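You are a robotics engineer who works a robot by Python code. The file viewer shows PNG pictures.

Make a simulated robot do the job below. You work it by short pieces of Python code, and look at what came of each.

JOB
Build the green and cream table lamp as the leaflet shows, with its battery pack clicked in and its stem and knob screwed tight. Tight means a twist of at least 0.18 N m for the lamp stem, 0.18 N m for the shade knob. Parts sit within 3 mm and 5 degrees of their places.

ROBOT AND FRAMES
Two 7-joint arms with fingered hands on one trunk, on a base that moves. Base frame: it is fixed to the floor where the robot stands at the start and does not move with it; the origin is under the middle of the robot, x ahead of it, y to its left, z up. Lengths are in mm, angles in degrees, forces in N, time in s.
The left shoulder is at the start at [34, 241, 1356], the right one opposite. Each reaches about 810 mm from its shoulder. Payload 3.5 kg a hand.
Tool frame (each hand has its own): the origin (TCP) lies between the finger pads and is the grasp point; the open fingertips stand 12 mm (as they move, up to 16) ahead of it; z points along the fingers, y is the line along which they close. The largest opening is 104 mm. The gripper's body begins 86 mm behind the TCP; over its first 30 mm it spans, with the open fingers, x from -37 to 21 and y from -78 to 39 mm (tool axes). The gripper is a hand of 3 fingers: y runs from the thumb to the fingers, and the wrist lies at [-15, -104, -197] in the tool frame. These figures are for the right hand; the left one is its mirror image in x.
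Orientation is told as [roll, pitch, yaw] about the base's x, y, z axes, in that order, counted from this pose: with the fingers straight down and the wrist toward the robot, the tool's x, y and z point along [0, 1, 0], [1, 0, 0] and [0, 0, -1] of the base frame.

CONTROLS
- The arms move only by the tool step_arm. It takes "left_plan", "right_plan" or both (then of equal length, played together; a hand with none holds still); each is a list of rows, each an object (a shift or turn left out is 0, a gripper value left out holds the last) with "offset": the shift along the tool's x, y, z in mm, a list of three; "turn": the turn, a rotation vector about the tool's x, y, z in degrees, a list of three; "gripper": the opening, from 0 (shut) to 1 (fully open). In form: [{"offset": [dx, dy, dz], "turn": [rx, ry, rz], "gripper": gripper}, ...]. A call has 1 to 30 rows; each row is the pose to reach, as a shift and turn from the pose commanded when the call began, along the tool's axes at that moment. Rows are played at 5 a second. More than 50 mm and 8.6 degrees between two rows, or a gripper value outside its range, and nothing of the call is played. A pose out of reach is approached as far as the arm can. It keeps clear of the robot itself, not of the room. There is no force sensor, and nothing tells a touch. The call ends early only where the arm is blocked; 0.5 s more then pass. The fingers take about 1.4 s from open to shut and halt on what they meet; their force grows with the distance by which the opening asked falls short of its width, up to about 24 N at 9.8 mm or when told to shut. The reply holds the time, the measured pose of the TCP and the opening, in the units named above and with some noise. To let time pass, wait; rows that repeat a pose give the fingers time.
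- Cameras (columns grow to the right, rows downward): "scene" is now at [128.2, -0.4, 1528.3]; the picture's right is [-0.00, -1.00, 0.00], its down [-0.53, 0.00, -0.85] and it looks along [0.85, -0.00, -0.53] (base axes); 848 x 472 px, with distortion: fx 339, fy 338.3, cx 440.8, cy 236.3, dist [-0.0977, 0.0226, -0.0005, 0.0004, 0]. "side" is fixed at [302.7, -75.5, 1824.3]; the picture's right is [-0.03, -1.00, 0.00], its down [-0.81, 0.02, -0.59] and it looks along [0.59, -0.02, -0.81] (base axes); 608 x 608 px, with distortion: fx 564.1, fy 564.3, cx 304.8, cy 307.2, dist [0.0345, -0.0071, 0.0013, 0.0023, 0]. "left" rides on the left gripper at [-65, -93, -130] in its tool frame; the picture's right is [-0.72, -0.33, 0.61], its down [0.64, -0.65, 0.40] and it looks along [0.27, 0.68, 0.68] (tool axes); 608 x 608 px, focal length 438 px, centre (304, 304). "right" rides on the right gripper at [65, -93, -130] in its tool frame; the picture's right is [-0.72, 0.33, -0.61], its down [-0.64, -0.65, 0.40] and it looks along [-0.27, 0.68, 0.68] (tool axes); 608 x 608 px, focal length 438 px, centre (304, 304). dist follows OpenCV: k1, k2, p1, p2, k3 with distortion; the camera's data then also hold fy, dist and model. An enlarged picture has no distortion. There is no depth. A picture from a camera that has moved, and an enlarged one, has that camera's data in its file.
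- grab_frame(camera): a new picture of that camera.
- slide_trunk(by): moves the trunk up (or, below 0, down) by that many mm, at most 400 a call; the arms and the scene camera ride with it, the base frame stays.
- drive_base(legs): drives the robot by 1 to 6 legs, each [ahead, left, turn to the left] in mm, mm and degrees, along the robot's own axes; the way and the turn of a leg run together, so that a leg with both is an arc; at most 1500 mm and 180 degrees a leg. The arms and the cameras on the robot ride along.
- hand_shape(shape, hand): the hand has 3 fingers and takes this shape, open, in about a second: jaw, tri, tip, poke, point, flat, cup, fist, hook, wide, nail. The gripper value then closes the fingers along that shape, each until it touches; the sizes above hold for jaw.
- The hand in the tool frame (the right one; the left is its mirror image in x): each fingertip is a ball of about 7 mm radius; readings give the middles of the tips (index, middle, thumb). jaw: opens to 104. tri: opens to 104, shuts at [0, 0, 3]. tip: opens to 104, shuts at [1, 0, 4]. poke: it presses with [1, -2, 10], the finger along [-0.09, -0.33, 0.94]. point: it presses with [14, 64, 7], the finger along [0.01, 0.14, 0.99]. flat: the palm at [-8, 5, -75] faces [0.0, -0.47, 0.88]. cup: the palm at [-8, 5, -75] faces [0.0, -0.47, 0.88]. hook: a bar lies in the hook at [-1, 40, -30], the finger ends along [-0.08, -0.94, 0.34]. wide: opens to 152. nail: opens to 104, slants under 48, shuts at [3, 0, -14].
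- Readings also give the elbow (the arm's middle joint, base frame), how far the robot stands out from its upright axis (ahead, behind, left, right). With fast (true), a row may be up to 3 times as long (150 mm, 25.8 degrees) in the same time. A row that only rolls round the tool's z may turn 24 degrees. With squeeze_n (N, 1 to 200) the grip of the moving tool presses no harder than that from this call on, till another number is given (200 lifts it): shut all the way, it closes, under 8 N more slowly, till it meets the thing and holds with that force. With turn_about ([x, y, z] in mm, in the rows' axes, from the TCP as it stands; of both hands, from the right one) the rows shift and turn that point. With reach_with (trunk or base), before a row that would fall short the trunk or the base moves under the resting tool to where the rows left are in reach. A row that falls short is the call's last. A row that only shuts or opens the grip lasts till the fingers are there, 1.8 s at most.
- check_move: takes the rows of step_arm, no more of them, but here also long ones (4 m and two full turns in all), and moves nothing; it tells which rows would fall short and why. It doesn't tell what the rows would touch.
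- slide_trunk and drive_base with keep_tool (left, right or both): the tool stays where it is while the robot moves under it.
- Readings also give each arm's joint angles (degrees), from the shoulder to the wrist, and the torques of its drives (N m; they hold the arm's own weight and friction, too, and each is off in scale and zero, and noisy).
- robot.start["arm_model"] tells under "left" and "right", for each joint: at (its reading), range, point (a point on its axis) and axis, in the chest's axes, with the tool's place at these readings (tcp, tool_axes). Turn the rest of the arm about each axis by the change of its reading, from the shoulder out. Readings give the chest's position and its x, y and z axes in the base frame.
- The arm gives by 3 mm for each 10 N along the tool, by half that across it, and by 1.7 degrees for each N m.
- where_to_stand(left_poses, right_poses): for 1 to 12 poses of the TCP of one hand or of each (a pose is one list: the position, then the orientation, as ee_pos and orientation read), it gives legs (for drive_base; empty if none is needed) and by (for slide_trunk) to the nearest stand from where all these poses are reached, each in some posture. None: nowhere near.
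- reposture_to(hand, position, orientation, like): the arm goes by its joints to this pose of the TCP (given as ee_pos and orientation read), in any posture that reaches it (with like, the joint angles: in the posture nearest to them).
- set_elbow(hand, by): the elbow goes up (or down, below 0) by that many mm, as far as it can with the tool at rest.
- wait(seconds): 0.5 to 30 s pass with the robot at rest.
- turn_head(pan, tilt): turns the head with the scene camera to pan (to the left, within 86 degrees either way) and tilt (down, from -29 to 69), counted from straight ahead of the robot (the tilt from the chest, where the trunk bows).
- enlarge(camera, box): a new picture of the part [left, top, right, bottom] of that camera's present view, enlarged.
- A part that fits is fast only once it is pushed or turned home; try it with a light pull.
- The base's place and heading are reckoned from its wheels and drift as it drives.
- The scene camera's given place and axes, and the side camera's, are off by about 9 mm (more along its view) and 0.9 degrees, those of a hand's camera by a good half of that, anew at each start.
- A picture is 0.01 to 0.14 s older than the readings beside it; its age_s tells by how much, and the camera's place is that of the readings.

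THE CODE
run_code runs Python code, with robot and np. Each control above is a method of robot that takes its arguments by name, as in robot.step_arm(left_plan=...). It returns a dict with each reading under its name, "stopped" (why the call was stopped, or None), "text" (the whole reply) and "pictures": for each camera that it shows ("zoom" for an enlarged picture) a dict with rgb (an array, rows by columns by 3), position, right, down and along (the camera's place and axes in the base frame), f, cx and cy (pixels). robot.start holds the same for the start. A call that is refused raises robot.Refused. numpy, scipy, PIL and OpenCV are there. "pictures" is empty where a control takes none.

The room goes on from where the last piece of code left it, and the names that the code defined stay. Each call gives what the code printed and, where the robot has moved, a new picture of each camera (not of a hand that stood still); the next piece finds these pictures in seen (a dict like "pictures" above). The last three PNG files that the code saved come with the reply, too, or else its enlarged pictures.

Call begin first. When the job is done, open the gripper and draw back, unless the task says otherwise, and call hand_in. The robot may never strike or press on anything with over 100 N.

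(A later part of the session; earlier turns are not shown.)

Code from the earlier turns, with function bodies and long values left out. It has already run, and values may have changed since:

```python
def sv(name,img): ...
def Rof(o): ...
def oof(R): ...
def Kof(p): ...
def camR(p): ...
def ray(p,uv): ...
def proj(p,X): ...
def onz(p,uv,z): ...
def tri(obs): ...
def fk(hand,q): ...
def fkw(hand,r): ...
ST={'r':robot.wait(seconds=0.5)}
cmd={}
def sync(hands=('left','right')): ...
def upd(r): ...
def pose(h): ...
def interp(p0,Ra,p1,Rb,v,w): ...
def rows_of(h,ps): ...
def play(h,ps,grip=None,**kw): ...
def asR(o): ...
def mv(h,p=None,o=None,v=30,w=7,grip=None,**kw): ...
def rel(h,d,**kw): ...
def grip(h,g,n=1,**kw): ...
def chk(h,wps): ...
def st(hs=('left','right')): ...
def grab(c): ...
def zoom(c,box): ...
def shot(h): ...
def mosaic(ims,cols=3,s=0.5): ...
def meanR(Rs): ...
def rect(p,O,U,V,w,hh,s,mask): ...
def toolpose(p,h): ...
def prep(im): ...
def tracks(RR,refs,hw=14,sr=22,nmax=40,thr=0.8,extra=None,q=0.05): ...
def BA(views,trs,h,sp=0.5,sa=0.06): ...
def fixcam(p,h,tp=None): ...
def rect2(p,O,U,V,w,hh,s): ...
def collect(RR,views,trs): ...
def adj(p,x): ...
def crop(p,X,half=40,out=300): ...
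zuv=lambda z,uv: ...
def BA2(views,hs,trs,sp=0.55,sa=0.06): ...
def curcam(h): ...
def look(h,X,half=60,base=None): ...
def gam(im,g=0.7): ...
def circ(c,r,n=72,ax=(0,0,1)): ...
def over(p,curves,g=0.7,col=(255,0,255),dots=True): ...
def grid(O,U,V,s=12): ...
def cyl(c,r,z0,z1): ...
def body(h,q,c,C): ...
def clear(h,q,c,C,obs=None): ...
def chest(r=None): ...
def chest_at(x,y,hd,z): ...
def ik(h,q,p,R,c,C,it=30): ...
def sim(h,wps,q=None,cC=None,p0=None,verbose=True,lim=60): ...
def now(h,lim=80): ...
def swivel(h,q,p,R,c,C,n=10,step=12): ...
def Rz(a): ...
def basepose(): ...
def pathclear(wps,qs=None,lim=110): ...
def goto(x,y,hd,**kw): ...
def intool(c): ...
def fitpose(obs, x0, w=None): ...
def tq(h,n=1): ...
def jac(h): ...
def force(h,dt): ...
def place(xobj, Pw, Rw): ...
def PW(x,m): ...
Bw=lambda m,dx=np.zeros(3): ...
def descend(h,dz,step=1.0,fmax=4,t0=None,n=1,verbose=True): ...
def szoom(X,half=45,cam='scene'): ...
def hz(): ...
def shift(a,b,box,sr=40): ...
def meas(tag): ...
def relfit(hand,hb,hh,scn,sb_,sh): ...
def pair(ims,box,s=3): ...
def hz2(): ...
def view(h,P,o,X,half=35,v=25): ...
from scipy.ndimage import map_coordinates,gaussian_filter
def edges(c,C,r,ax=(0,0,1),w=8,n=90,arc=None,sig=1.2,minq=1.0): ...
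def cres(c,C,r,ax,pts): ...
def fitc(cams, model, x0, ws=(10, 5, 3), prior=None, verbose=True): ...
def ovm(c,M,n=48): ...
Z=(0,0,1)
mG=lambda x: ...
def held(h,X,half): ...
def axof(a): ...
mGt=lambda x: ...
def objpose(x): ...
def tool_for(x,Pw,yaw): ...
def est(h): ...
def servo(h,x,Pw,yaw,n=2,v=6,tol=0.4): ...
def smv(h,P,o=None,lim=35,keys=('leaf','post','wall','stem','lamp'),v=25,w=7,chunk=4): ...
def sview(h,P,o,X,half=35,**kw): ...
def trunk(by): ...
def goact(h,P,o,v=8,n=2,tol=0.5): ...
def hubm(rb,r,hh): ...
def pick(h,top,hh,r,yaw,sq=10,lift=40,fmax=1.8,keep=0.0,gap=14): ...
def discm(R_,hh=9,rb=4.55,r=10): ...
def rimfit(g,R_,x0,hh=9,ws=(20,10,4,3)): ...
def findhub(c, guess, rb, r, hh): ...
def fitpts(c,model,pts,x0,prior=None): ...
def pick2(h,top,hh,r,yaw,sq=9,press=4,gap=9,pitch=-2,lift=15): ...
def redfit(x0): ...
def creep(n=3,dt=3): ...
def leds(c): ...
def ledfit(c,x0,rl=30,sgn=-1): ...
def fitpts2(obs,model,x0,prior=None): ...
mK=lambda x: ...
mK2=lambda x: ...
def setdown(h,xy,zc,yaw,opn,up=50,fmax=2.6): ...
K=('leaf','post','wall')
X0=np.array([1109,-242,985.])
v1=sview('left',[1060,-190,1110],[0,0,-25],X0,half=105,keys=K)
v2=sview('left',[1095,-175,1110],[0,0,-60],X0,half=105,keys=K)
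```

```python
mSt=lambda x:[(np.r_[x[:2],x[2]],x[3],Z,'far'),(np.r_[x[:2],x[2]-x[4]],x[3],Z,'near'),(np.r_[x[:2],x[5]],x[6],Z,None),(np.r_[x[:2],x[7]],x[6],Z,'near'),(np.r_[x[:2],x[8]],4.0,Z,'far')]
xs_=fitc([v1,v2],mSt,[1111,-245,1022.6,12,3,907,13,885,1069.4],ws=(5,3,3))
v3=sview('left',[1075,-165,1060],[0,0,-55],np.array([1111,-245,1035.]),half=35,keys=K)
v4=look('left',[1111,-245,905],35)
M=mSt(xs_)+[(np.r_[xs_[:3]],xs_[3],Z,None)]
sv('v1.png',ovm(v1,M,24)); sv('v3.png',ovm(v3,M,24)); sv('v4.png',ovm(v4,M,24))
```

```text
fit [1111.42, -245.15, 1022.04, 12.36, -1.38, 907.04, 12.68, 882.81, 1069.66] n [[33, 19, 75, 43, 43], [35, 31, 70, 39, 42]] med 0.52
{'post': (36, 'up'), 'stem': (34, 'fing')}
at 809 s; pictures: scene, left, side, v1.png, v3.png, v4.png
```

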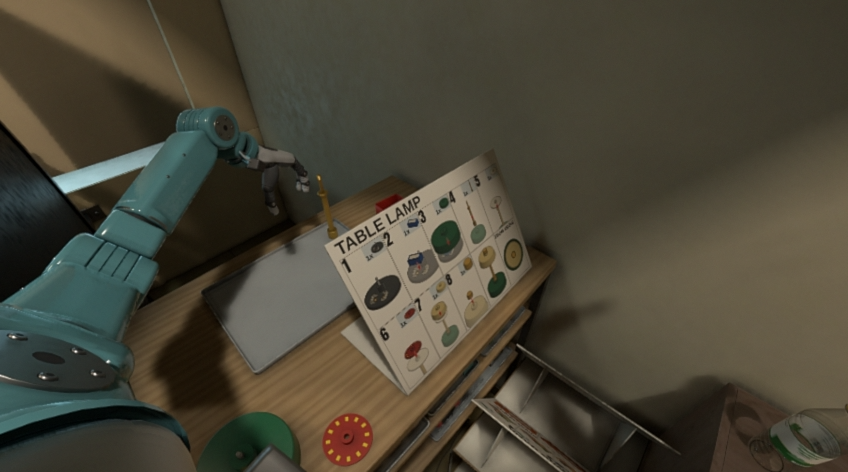

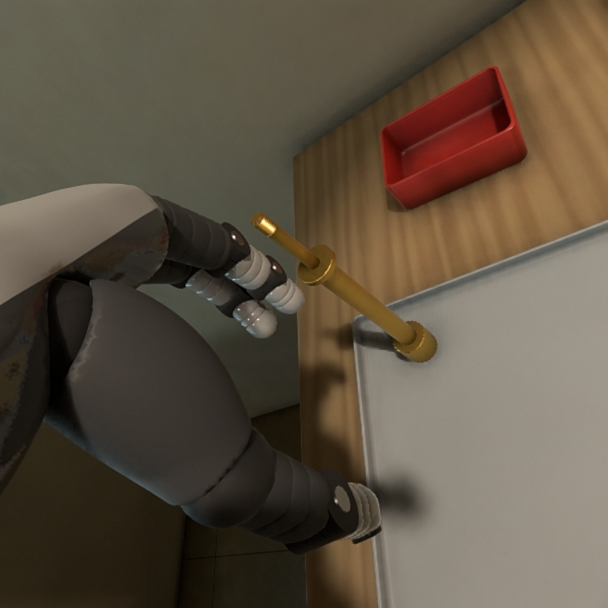

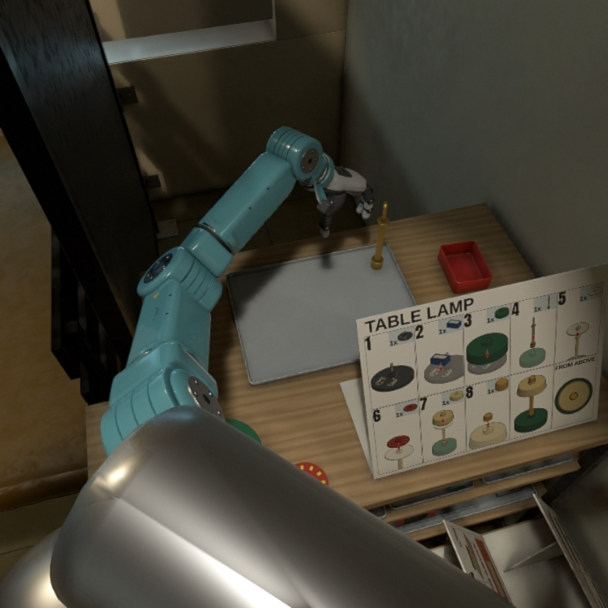

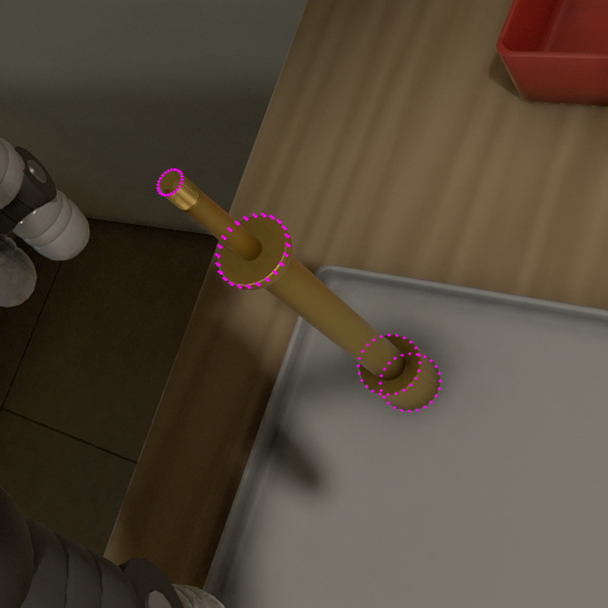

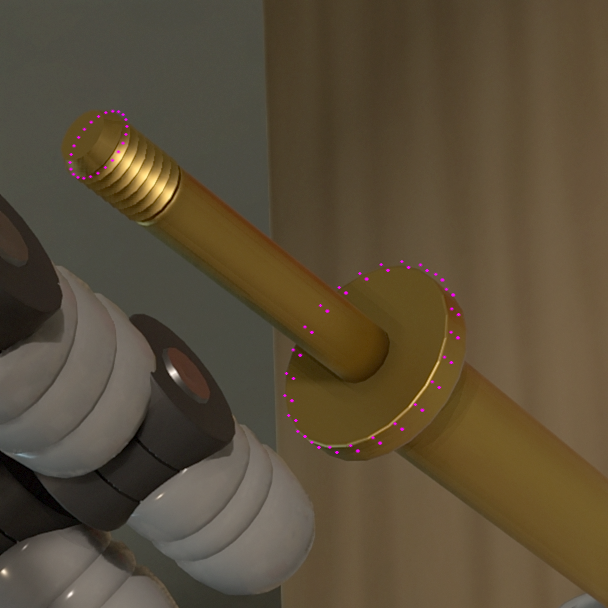

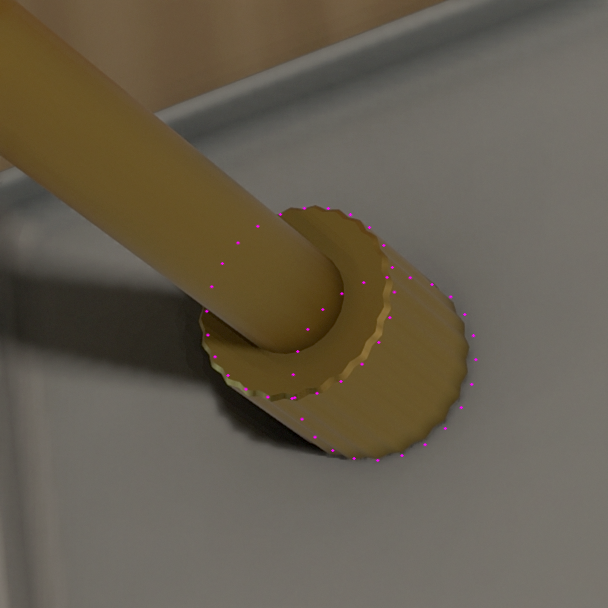

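```python
mSt=lambda x:[(np.r_[x[:2],x[2]],x[3],Z,None),(np.r_[x[:2],x[2]-x[4]],x[3],Z,'near'),(np.r_[x[:2],x[5]],x[6],Z,None),(np.r_[x[:2],x[7]],x[6],Z,'near')]
xs_=fitc([v1,v2,v3,v4],mSt,[1111.2,-245.2,1023.6,12,3,908,12.5,885],ws=(3,3,2))
M=mSt(xs_)
# heights along axis from v3
def zon(c,uv,xy):
    o,d=ray(c,uv); t=((np.array(xy)-o[:2])@d[:2])/(d[:2]@d[:2]); P=o+t*d; return P[2],np.linalg.norm(P[:2]-xy)
print('tip',zon(v3,(84,133),xs_[:2]),'thread end',zon(v3,(152,190),xs_[:2]))
M+=[(np.r_[xs_[:2],1072.5],3.0,Z,None),(np.r_[xs_[:2],1061.5],4.0,Z,None),(np.r_[xs_[:3]],4.0,Z,None),(np.r_[xs_[:2],xs_[5]],7.0,Z,None)]
sv('v3.png',ovm(v3,M,24)); sv('v4.png',ovm(v4,M,24))
```

```text
fit [1111.44, -244.95, 1023.6, 11.93, 1.97, 907.63, 12.68, 884.67] n [[65, 27, 68, 31], [53, 28, 60, 12], [67, 10, 0, 0], [0, 0, 48, 20]] med 0.58
tip (np.float64(1071.8865874233577), np.float64(0.20159505732288888)) thread end (np.float64(1061.152605736606), np.float64(0.13031934516759333))
at 809 s; pictures: v3.png, v4.png
```

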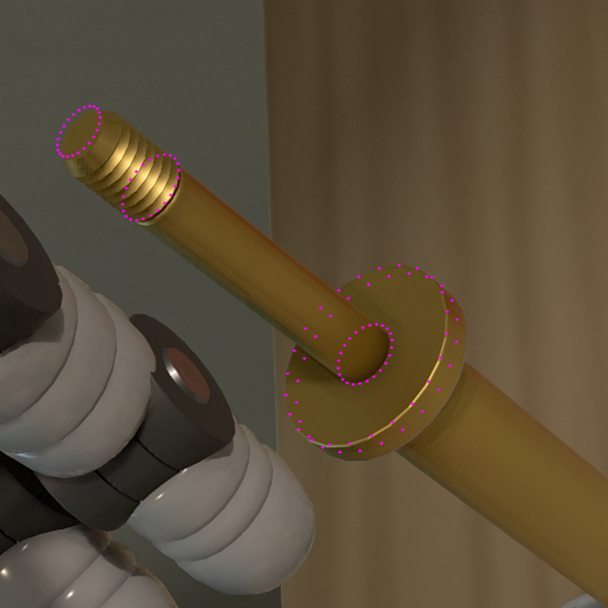

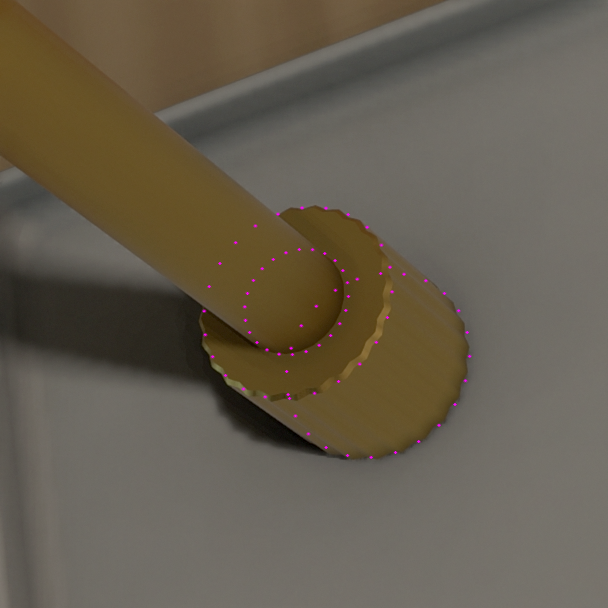

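```python
STEM=xs_[:2].copy()
smv('left',[1080,-165,1130],[0,0,-55],keys=K,lim=30)
print(smv('left',[1085,-200,1130],[0,0,-70],keys=K,lim=30))
grip('left',0.09,n=2); print(ST['r']['left_opening'],ST['r']['left_fingertips'])
def stemcurves(t,R,zc):
    # zc: tool z of the collar top
    ax=R[:,2]; f=lambda z,r:circ(t+ax*z,r,24,ax)
    return [f(zc,12),f(zc+4,12),f(zc-48,3),f(zc-37,4),f(zc-24,4),f(zc-12,4),f(zc+17,7)]
t,R=est('left')
s1=szoom(t+[0,0,35],60); s2=szoom(t+[0,0,35],60,'side'); l1=look('left',t+[0,0,25],70)
print(s1['position'],s1['along'])
sv('a.png',over(s1,stemcurves(t,R,-14))); sv('b.png',over(s2,stemcurves(t,R,-14))); sv('c.png',over(l1,stemcurves(t,R,-14)))
```

```text
{}
10.5 [[-7.4, 10.6, 2.6], [8.9, 11.4, 3.0], [-0.5, -10.7, 1.7]]
[ 400.1  -92.3 1466.6] [ 0.6 -0.4 -0.7]
at 813 s; pictures: scene, left, side, a.png, b.png, c.png
```

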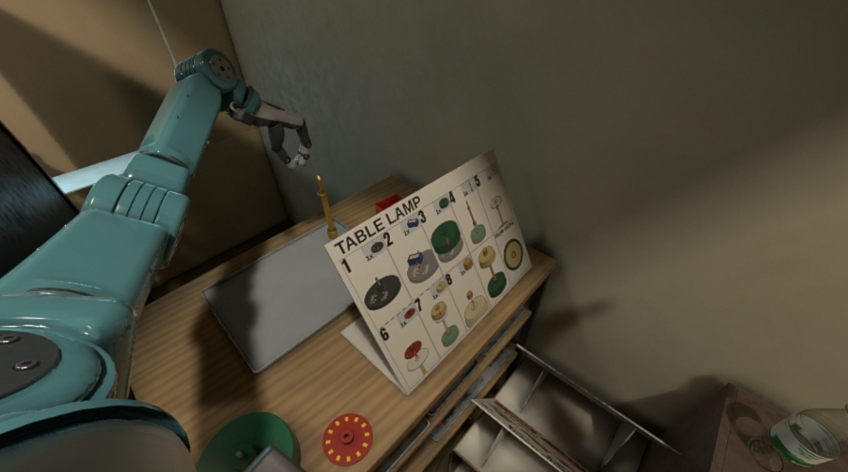

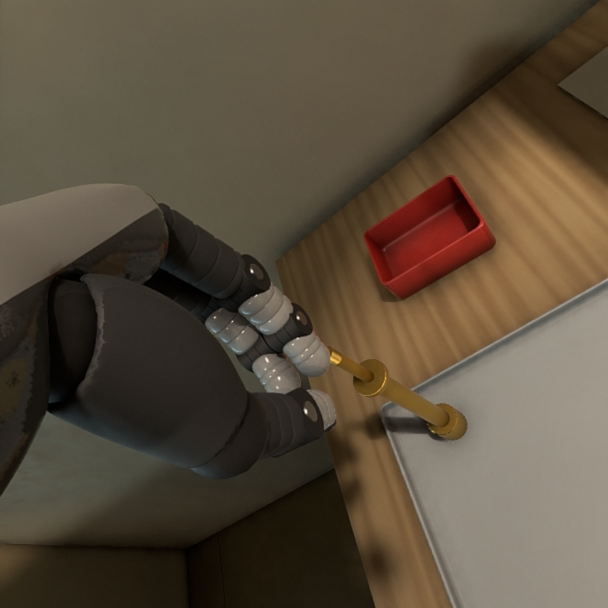

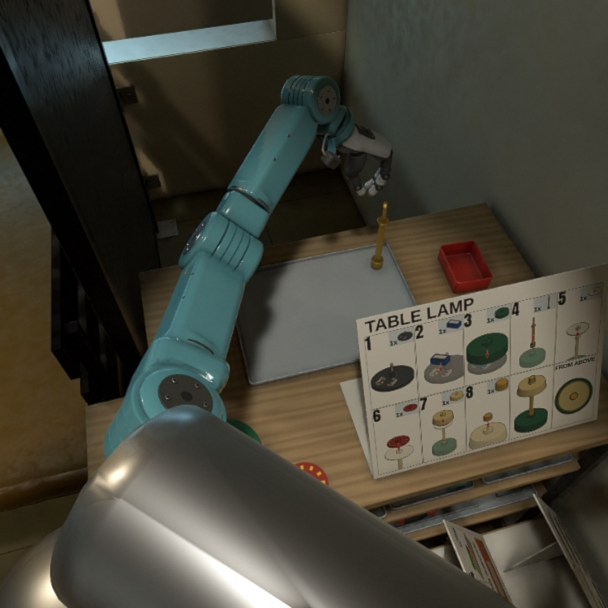

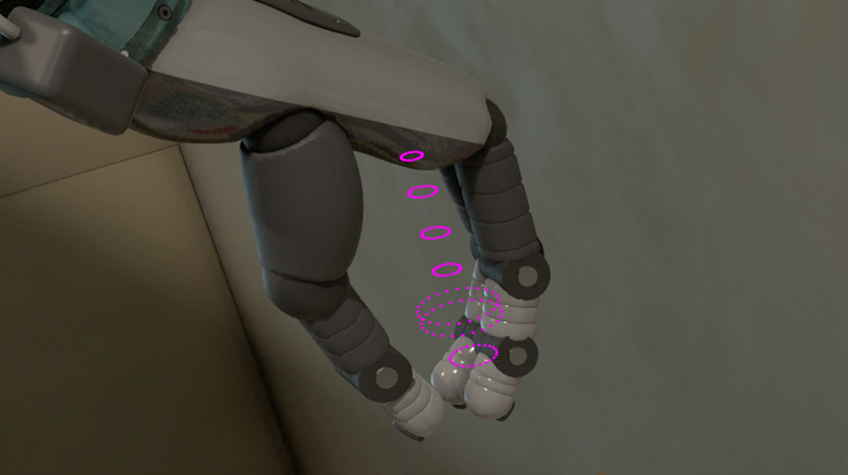

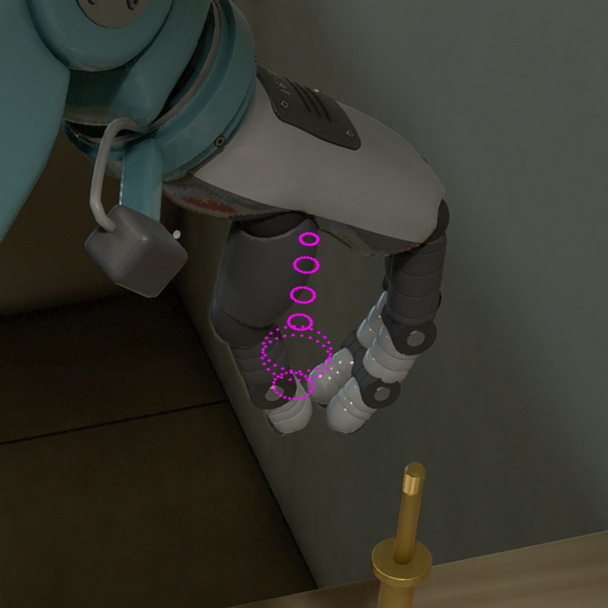

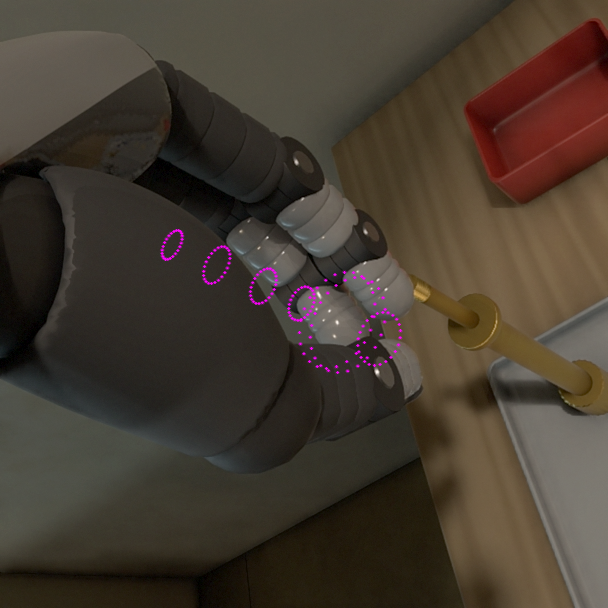

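```python
grip('left',0.45)
smv('left',[STEM[0],STEM[1],1120],[0,0,-48],keys=K)
goact('left',[STEM[0],STEM[1],1092],[0,0,-48]); print(est('left')[0],oof(est('left')[1]))
mv('left',np.r_[cmd['left'][0][:2],1050],None,v=10); print(est('left')[0],oof(est('left')[1]),now('left'))
l1=look('left',np.r_[STEM,1000],90)
Ms=[(np.r_[STEM,1023.8],12,Z,None),(np.r_[STEM,907.6],12.7,Z,None),(np.r_[STEM,884.7],12.7,Z,None)]
sv('c.png',ovm(l1,Ms,24)); sv('a.png',gam(szoom(np.r_[STEM,1040],70)['rgb']))
```

```text
[1111.4 -244.5 1090.4] [ -0.1   0.3 -47.6]
[1112.5 -244.1 1047.9] [ -0.1   0.3 -47.6] {'stem': (14, 'fing')}
at 818 s; pictures: scene, left, side, c.png, a.png
```

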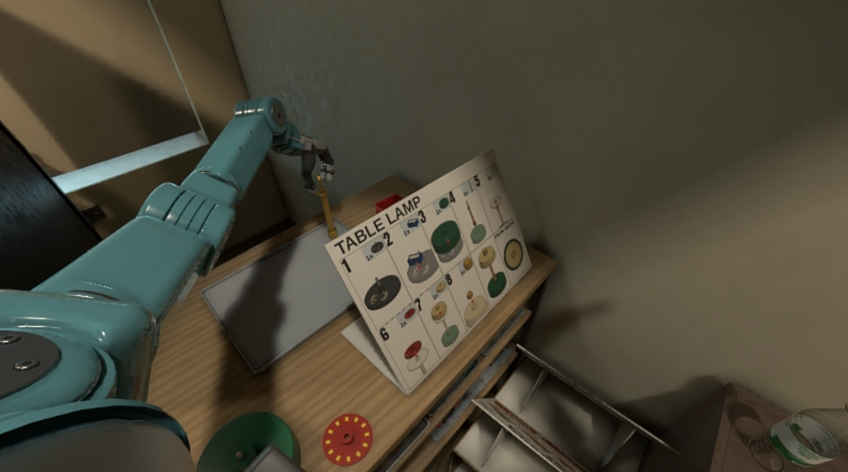

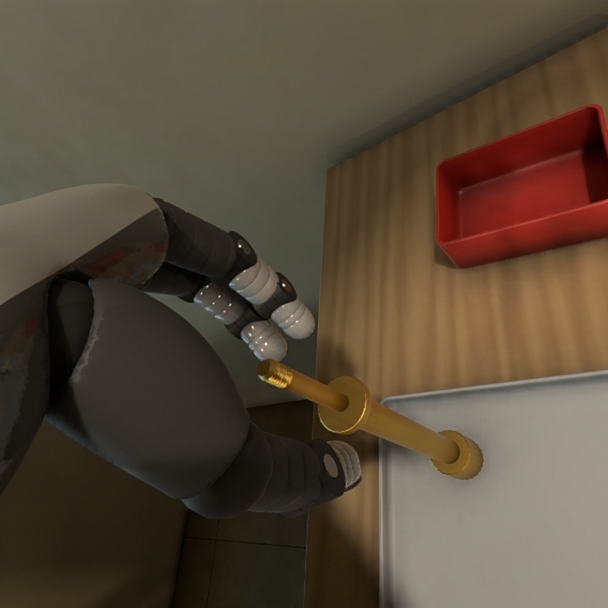

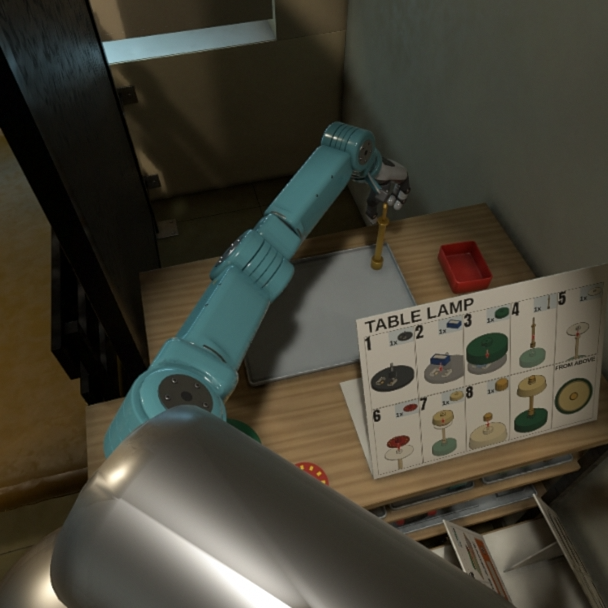

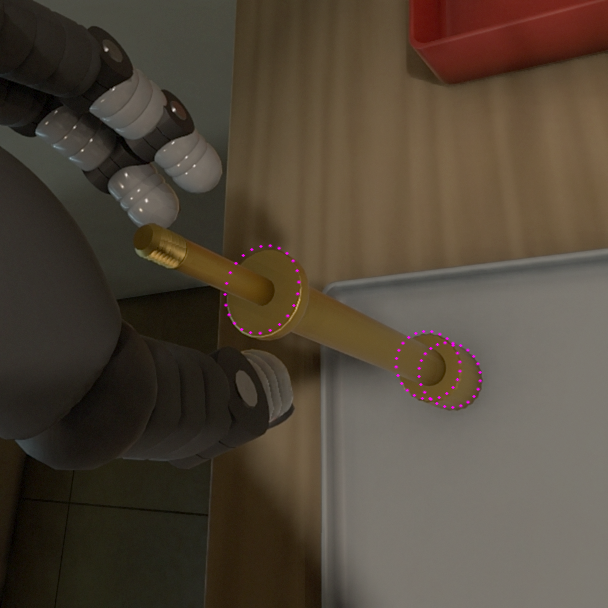

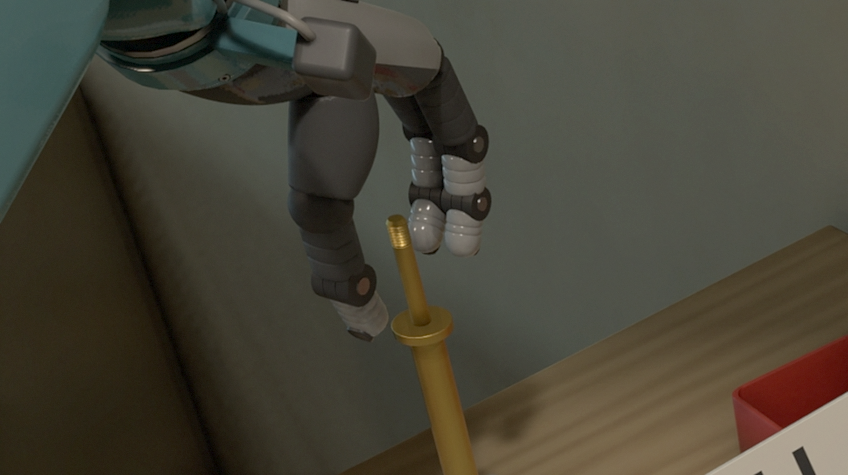

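```python
def mStem(x,sg=1):
    # x: collar-top centre, tilt; sg=+1 world (axis up = +z), -1 tool frame
    up=-axof(x[3:5]) if sg>0 else axof(x[3:5])
    return [(x[:3],11.95,up,None),(x[:3]-116.1*up,12.65,up,None),(x[:3]-139*up,12.65,up,'near')]
xw=fitc([l1],lambda x:mStem(np.r_[x,1023.8,0,0]),STEM,ws=(6,4,3))
STEM2=xw[:2].copy()
goact('left',[STEM2[0],STEM2[1],1035],[0,0,-48]); 
mv('left',np.r_[cmd['left'][0][:2],1011.5],None,v=6); print(est('left')[0],oof(est('left')[1]),now('left'))
l2=look('left',np.r_[STEM,980],90)
xw=fitc([l2],lambda x:mStem(np.r_[x,1023.8,0,0]),STEM2,ws=(6,4,3))
t,R=l2['tool']; print('collar in tool',R.T@(np.r_[xw,1023.8]-t))
sv('c.png',ovm(l2,mStem(np.r_[xw,1023.8,0,0]),24)); sv('a.png',gam(szoom(np.r_[STEM,1020],70)['rgb']))
```

```text
fit [1110.65, -243.95] n [[77, 74, 42]] med 0.53
[1110.  -244.  1010.7] [ -0.1   0.3 -47.6] {'stem': (-22, 'fing')}
fit [1110.06, -244.46] n [[80, 76, 42]] med 0.52
collar in tool [ -0.2   0.3 -13.1]
at 821 s; pictures: scene, left, side, c.png, a.png
```

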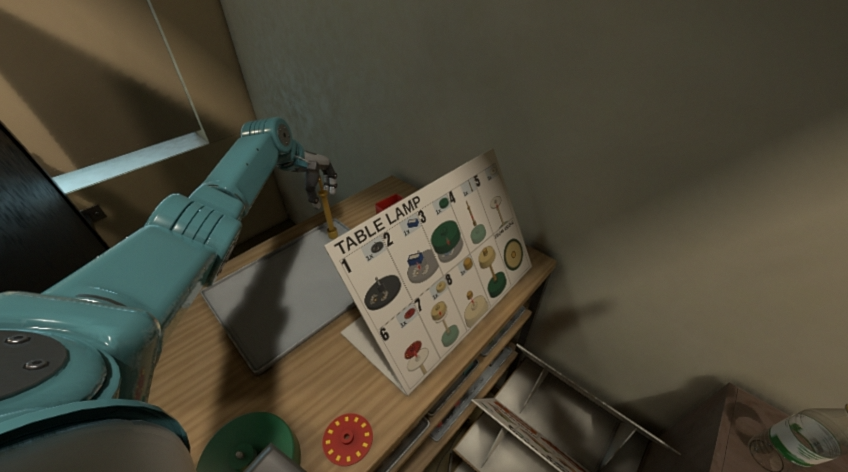

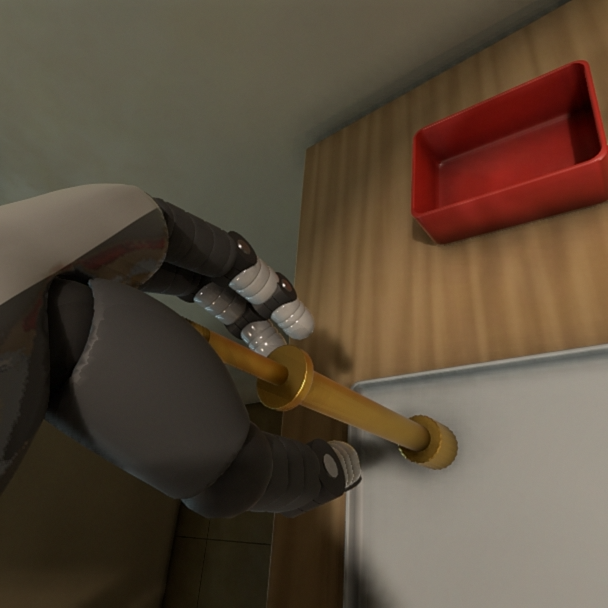

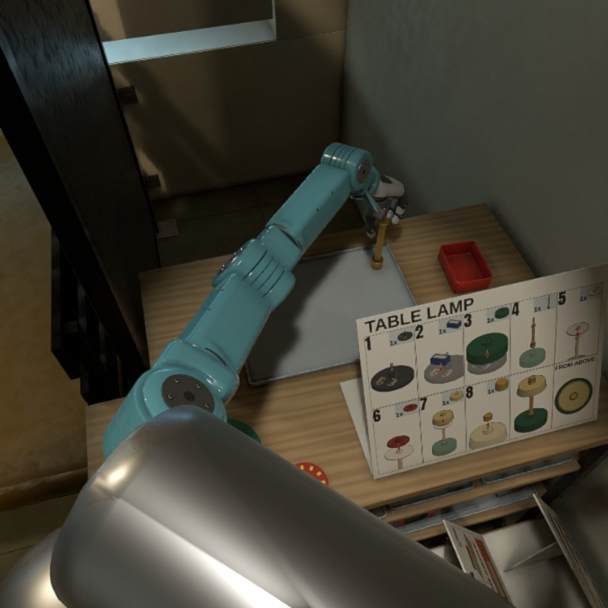

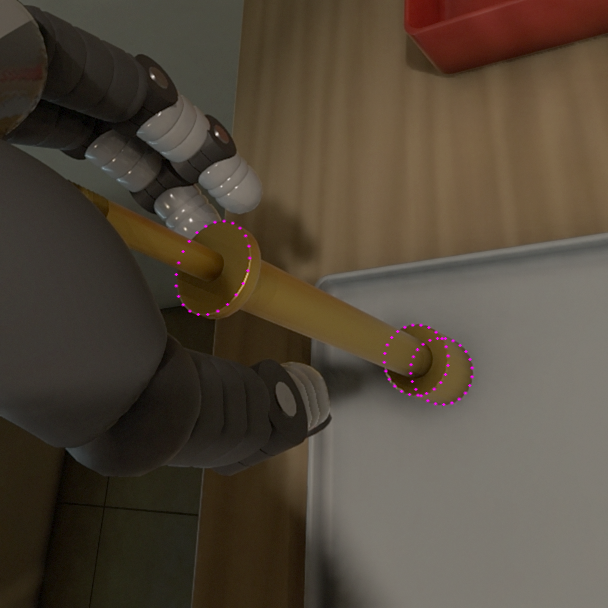

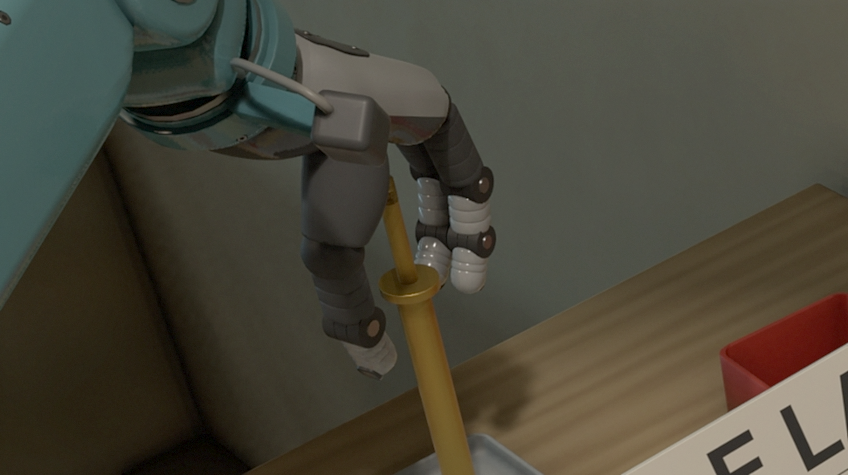

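```python
p,R=cmd['left']; mv('left',p-R[:,1]*1.0,None)
T_open=tq('left',4)
grip('left',0.22,squeeze_n=6); print(ST['r']['left_opening'],ST['r']['left_fingertips'])
grip('left',0.0,n=3,squeeze_n=6); print(ST['r']['left_opening'],ST['r']['left_fingertips'])
grip('left',0.0,n=3,squeeze_n=12); print(ST['r']['left_opening'],ST['r']['left_fingertips'],force('left',tq('left',3)-T_open))
l3=look('left',np.r_[STEM,970],80); l3t=intool(l3)
xt=fitc([l3t],lambda x:mStem(x,-1)[1:],[0,1.3,-13.1,0,0],ws=(6,4,3),prior=lambda y:[(y[0])*3,(y[1]-1.3)*3,(y[2]+13.1)*3])
sv('c.png',ovm(l3t,mStem(xt,-1),24)); sv('a.png',gam(szoom(np.r_[STEM,1020],70)['rgb']))
```

```text
24.1 [[-9.6, 17.6, 3.9], [8.8, 18.5, 4.1], [0.4, -19.2, 1.6]]
6.9 [[-9.3, 9.2, 3.6], [8.3, 10.2, 4.4], [0.1, -11.8, 3.4]]
6.3 [[-9.3, 9.2, 3.6], [9.4, 9.8, 3.4], [-0.3, -11.8, 2.4]] [-0.4  0.4  0.8]
fit [0.52, 5.21, -13.14, 1.93, -0.12] n [[73, 42]] med 0.5
at 828 s; pictures: scene, left, side, c.png, a.png
```

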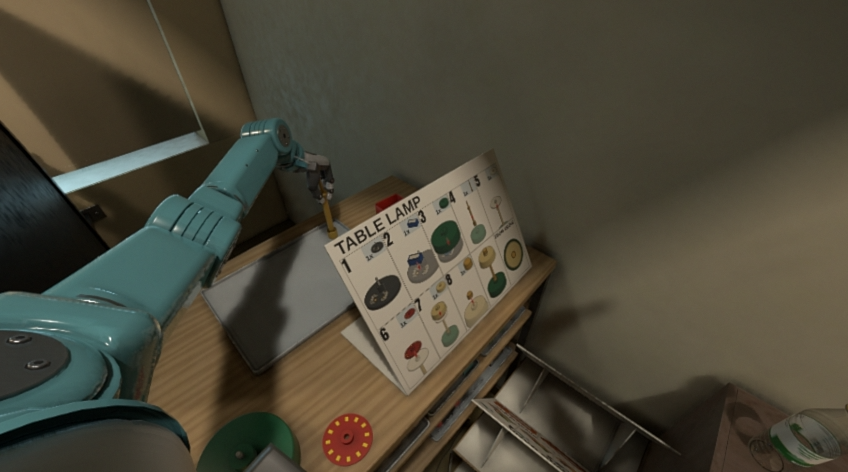

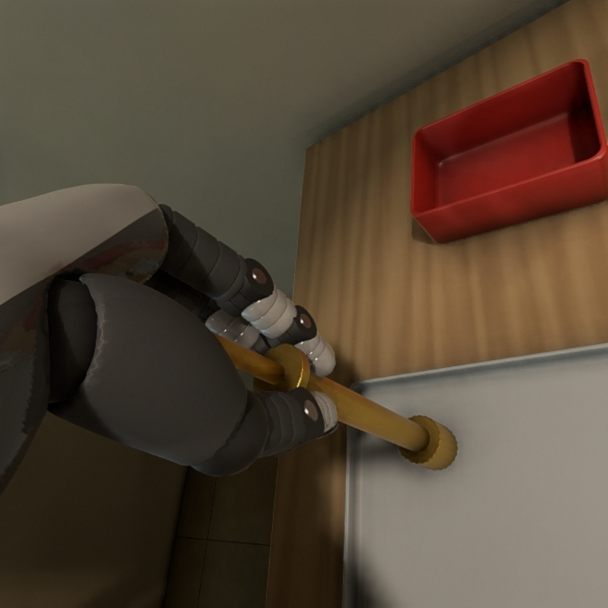

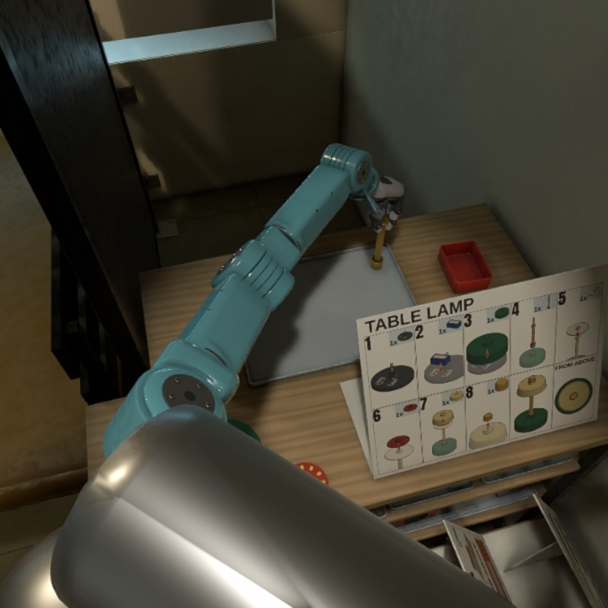

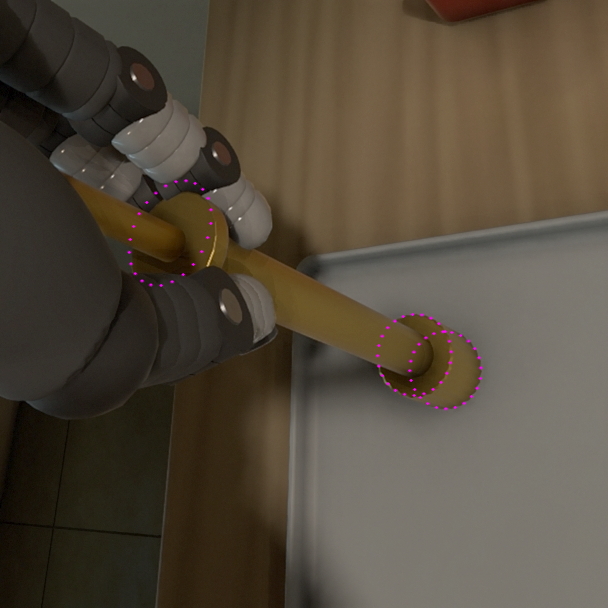

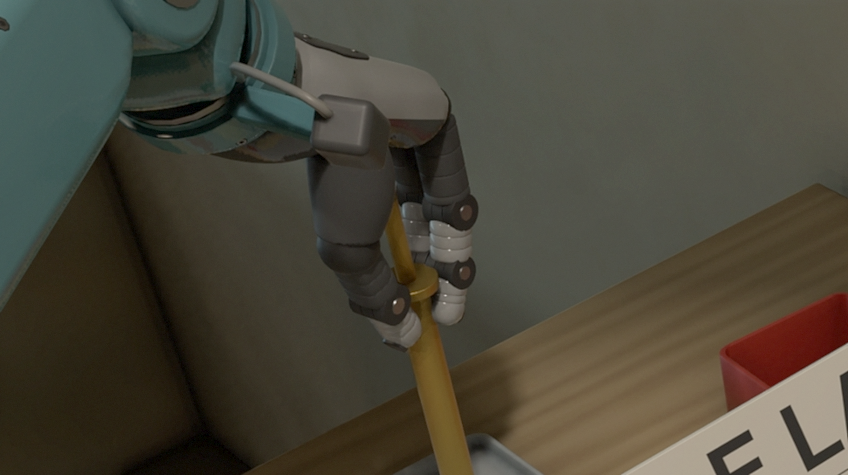

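```python
rel('left',[0,0,9],v=3); rel('left',[0,0,21],v=7)
print(ST['r']['left_opening'],ST['r']['left_fingertips'],force('left',tq('left',6)-T_open))
def stemfit(x0,h='left',show=True):
    x0=np.array(x0,float)
    c=held(h,x0[:3]+[0,0,45],80)
    def m(x):
        M=mStem(x,-1); return M
    x=fitc([c],m,x0,ws=(6,4,2.5))
    up=axof(x[3:5]); print(' nut bottom in tool',np.round(x[:3]-139*up,2))
    if show: sv('c.png',ovm(c,mStem(x,-1),24))
    return x,c
xt,c_=stemfit([0,1.3,-13.1,0,0])
```

```text
6.2 [[-8.2, 8.8, 4.0], [8.4, 9.7, 3.7], [-0.3, -11.8, 2.4]] [ 0.3 -0.4  1.2]
fit [3.03, 3.82, -10.77, 0.47, -0.4] n [[53, 44, 16]] med 0.65
 nut bottom in tool [  2.1   2.7 128.2]
at 833 s; pictures: scene, left, side, c.png
```

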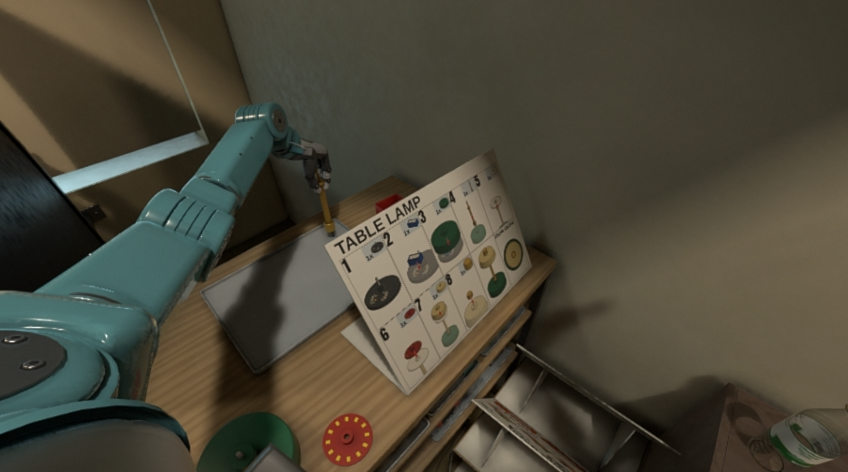

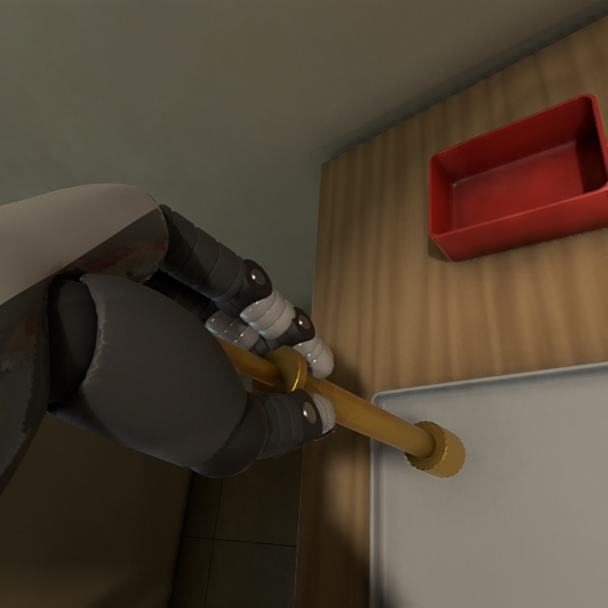

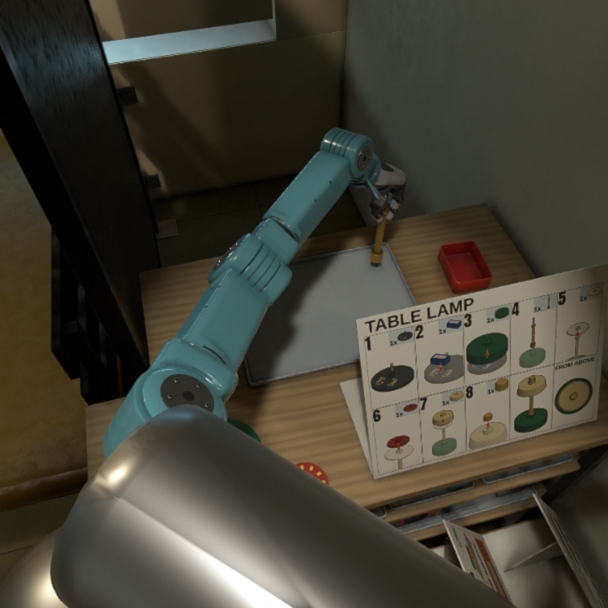

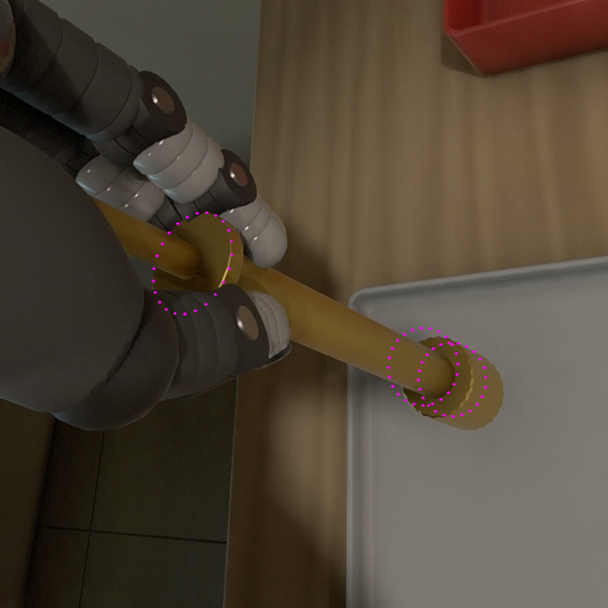

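```python
def nutsearch(c,x0,rng=6):
    G=[gaussian_filter(gam(c['rgb'],0.6)[...,k].astype(float),1.5) for k in range(3)]
    Mg=np.sqrt(sum(np.gradient(x)[0]**2+np.gradient(x)[1]**2 for x in G)); Mg=np.minimum(Mg,np.percentile(Mg,98))
    best=(-1,None)
    for a_ in np.arange(-rng,rng+.1,0.2):
        for b_ in np.arange(-rng,rng+.1,0.2):
            x=np.array(x0,float)+[0,0,0,a_,b_]; up=axof(x[3:5])
            P=np.vstack([circ(x[:3]-116.1*up,12.65,30,up),circ(x[:3]-139*up,12.65,30,up)])
            uv=proj(c,P)-.5; s=map_coordinates(Mg,[uv[:,1],uv[:,0]],order=1).mean()
            if s>best[0]: best=(s,x)
    return best[1]
def stemfit(x0,h='left',show=True,rng=3,wp=(2,2,2)):
    x0=np.array(x0,float)
    c=held(h,x0[:3]+[0,0,45],80)
    x1=nutsearch(c,x0,rng)
    x=fitc([c],lambda x:mStem(x,-1),x1,ws=(4,3,2.5),prior=lambda y:(y[:3]-x0[:3])*np.array(wp))
    up=axof(x[3:5]); print(' nut bottom in tool',np.round(x[:3]-139*up,2))
    if show: sv('c.png',ovm(c,mStem(x,-1),24))
    return x,c
xt,c_=stemfit([0,1.5,-13.1,3,0],rng=4)
robot.wait(seconds=5)
xt,c_=stemfit(xt,rng=1)
sv('a.png',gam(szoom(np.r_[STEM,1000],90)['rgb']))
```

```text
fit [0.6, 1.62, -13.71, 2.76, -0.91] n [[41, 56, 43]] med 0.48
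 nut bottom in tool [ -1.6  -5.1 125.1]
fit [1.9, 2.05, -13.17, 2.86, -1.45] n [[61, 60, 42]] med 0.49
 nut bottom in tool [ -1.6  -4.9 125.6]
at 838 s; pictures: scene, side, c.png, a.png
```

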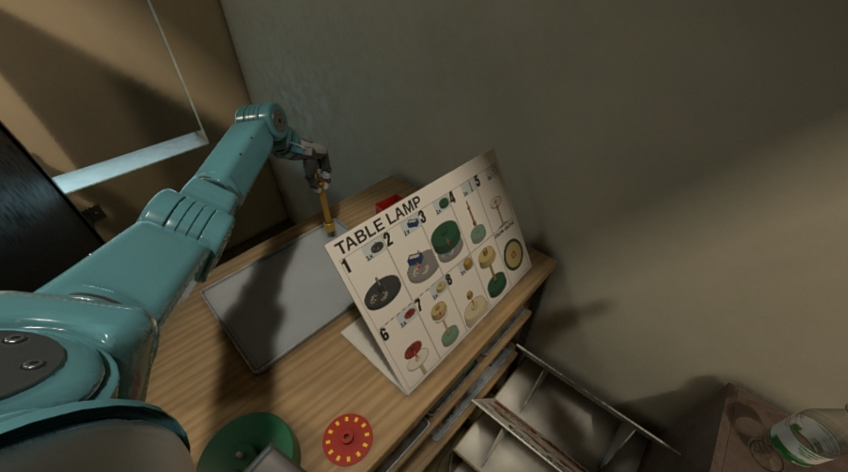

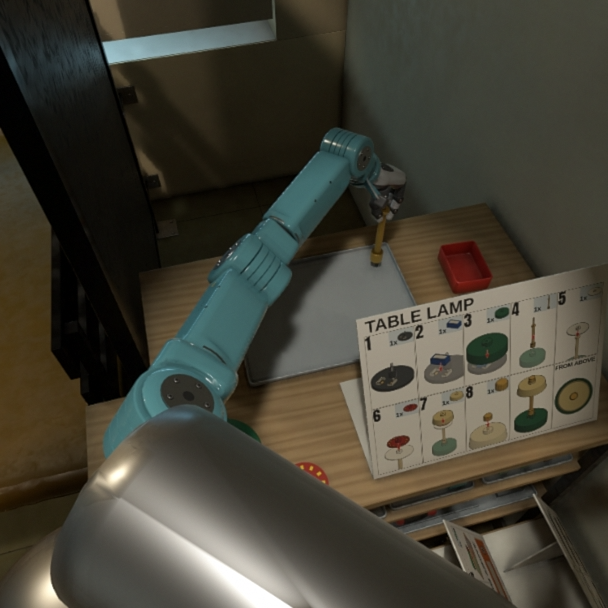

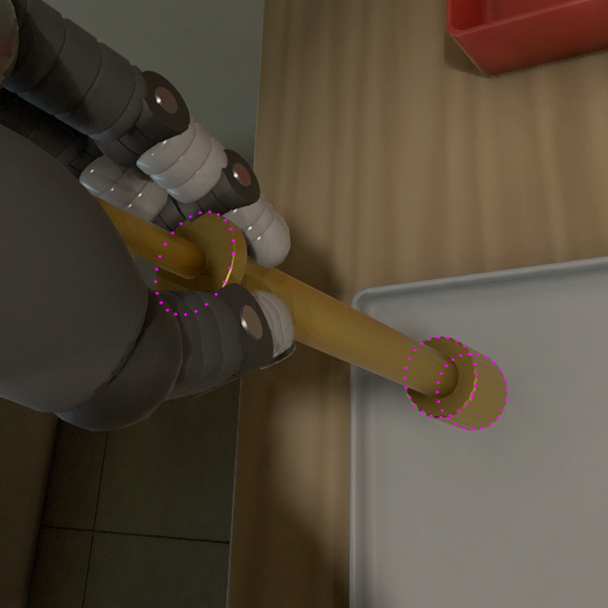

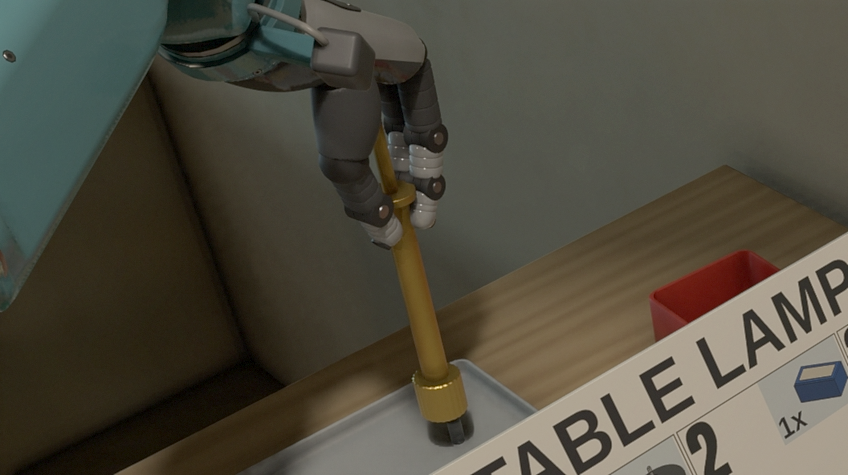

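```python
print(smv('left',[1080,-240,1120],[0,-3,-52],keys=K,v=12))
sv('a.png',gam(szoom(np.r_[STEM,900],60)['rgb']))
trunk(165); st()
q=sim('left',[([1040,-230,1330],[0,-3,-58])],lim=100)
pathclear([(40,0,-64)],qs={'left':q})
```

```text
{}
trunk [308.3, -10.7, 1473.9] {} {}
left [1080.8 -239.8 1281.1] [ -0.1  -2.7 -51.6] open 6.2 q [ 53.7  50.2  -7.3  57.5  44.2 -75.3  -9.1] elb [ 814.3   21.3 1381.3] err [0. 0. 0.]
right [ 265.6 -510.8 1364.6] [  0.1 -17.8 -55.1] open 103.6 q [ 40.5  57.7 -19.3 137.4  48.6 -86.6  42.8] elb [ -69.  -359.1 1361.7] err [0. 0. 0.]
base [306.4, -9.1, -63.9] chest [308.3, -10.7, 1473.9] out [596.0, 240.0, 639.0, 567.0] t 842.7
[1040, -230, 1330] q [50, 54, -4, 72, 50, -85, -7] elb [820.0, 44.0, 1380.0] e 0.0 {'post': (89, 'up')}
[ 40.   0. -64.] {'l:post': (89, 'up')} L tcp [ 773.2 -222.2 1329.9]
at 843 s; pictures: scene, right, left, side, a.png
```

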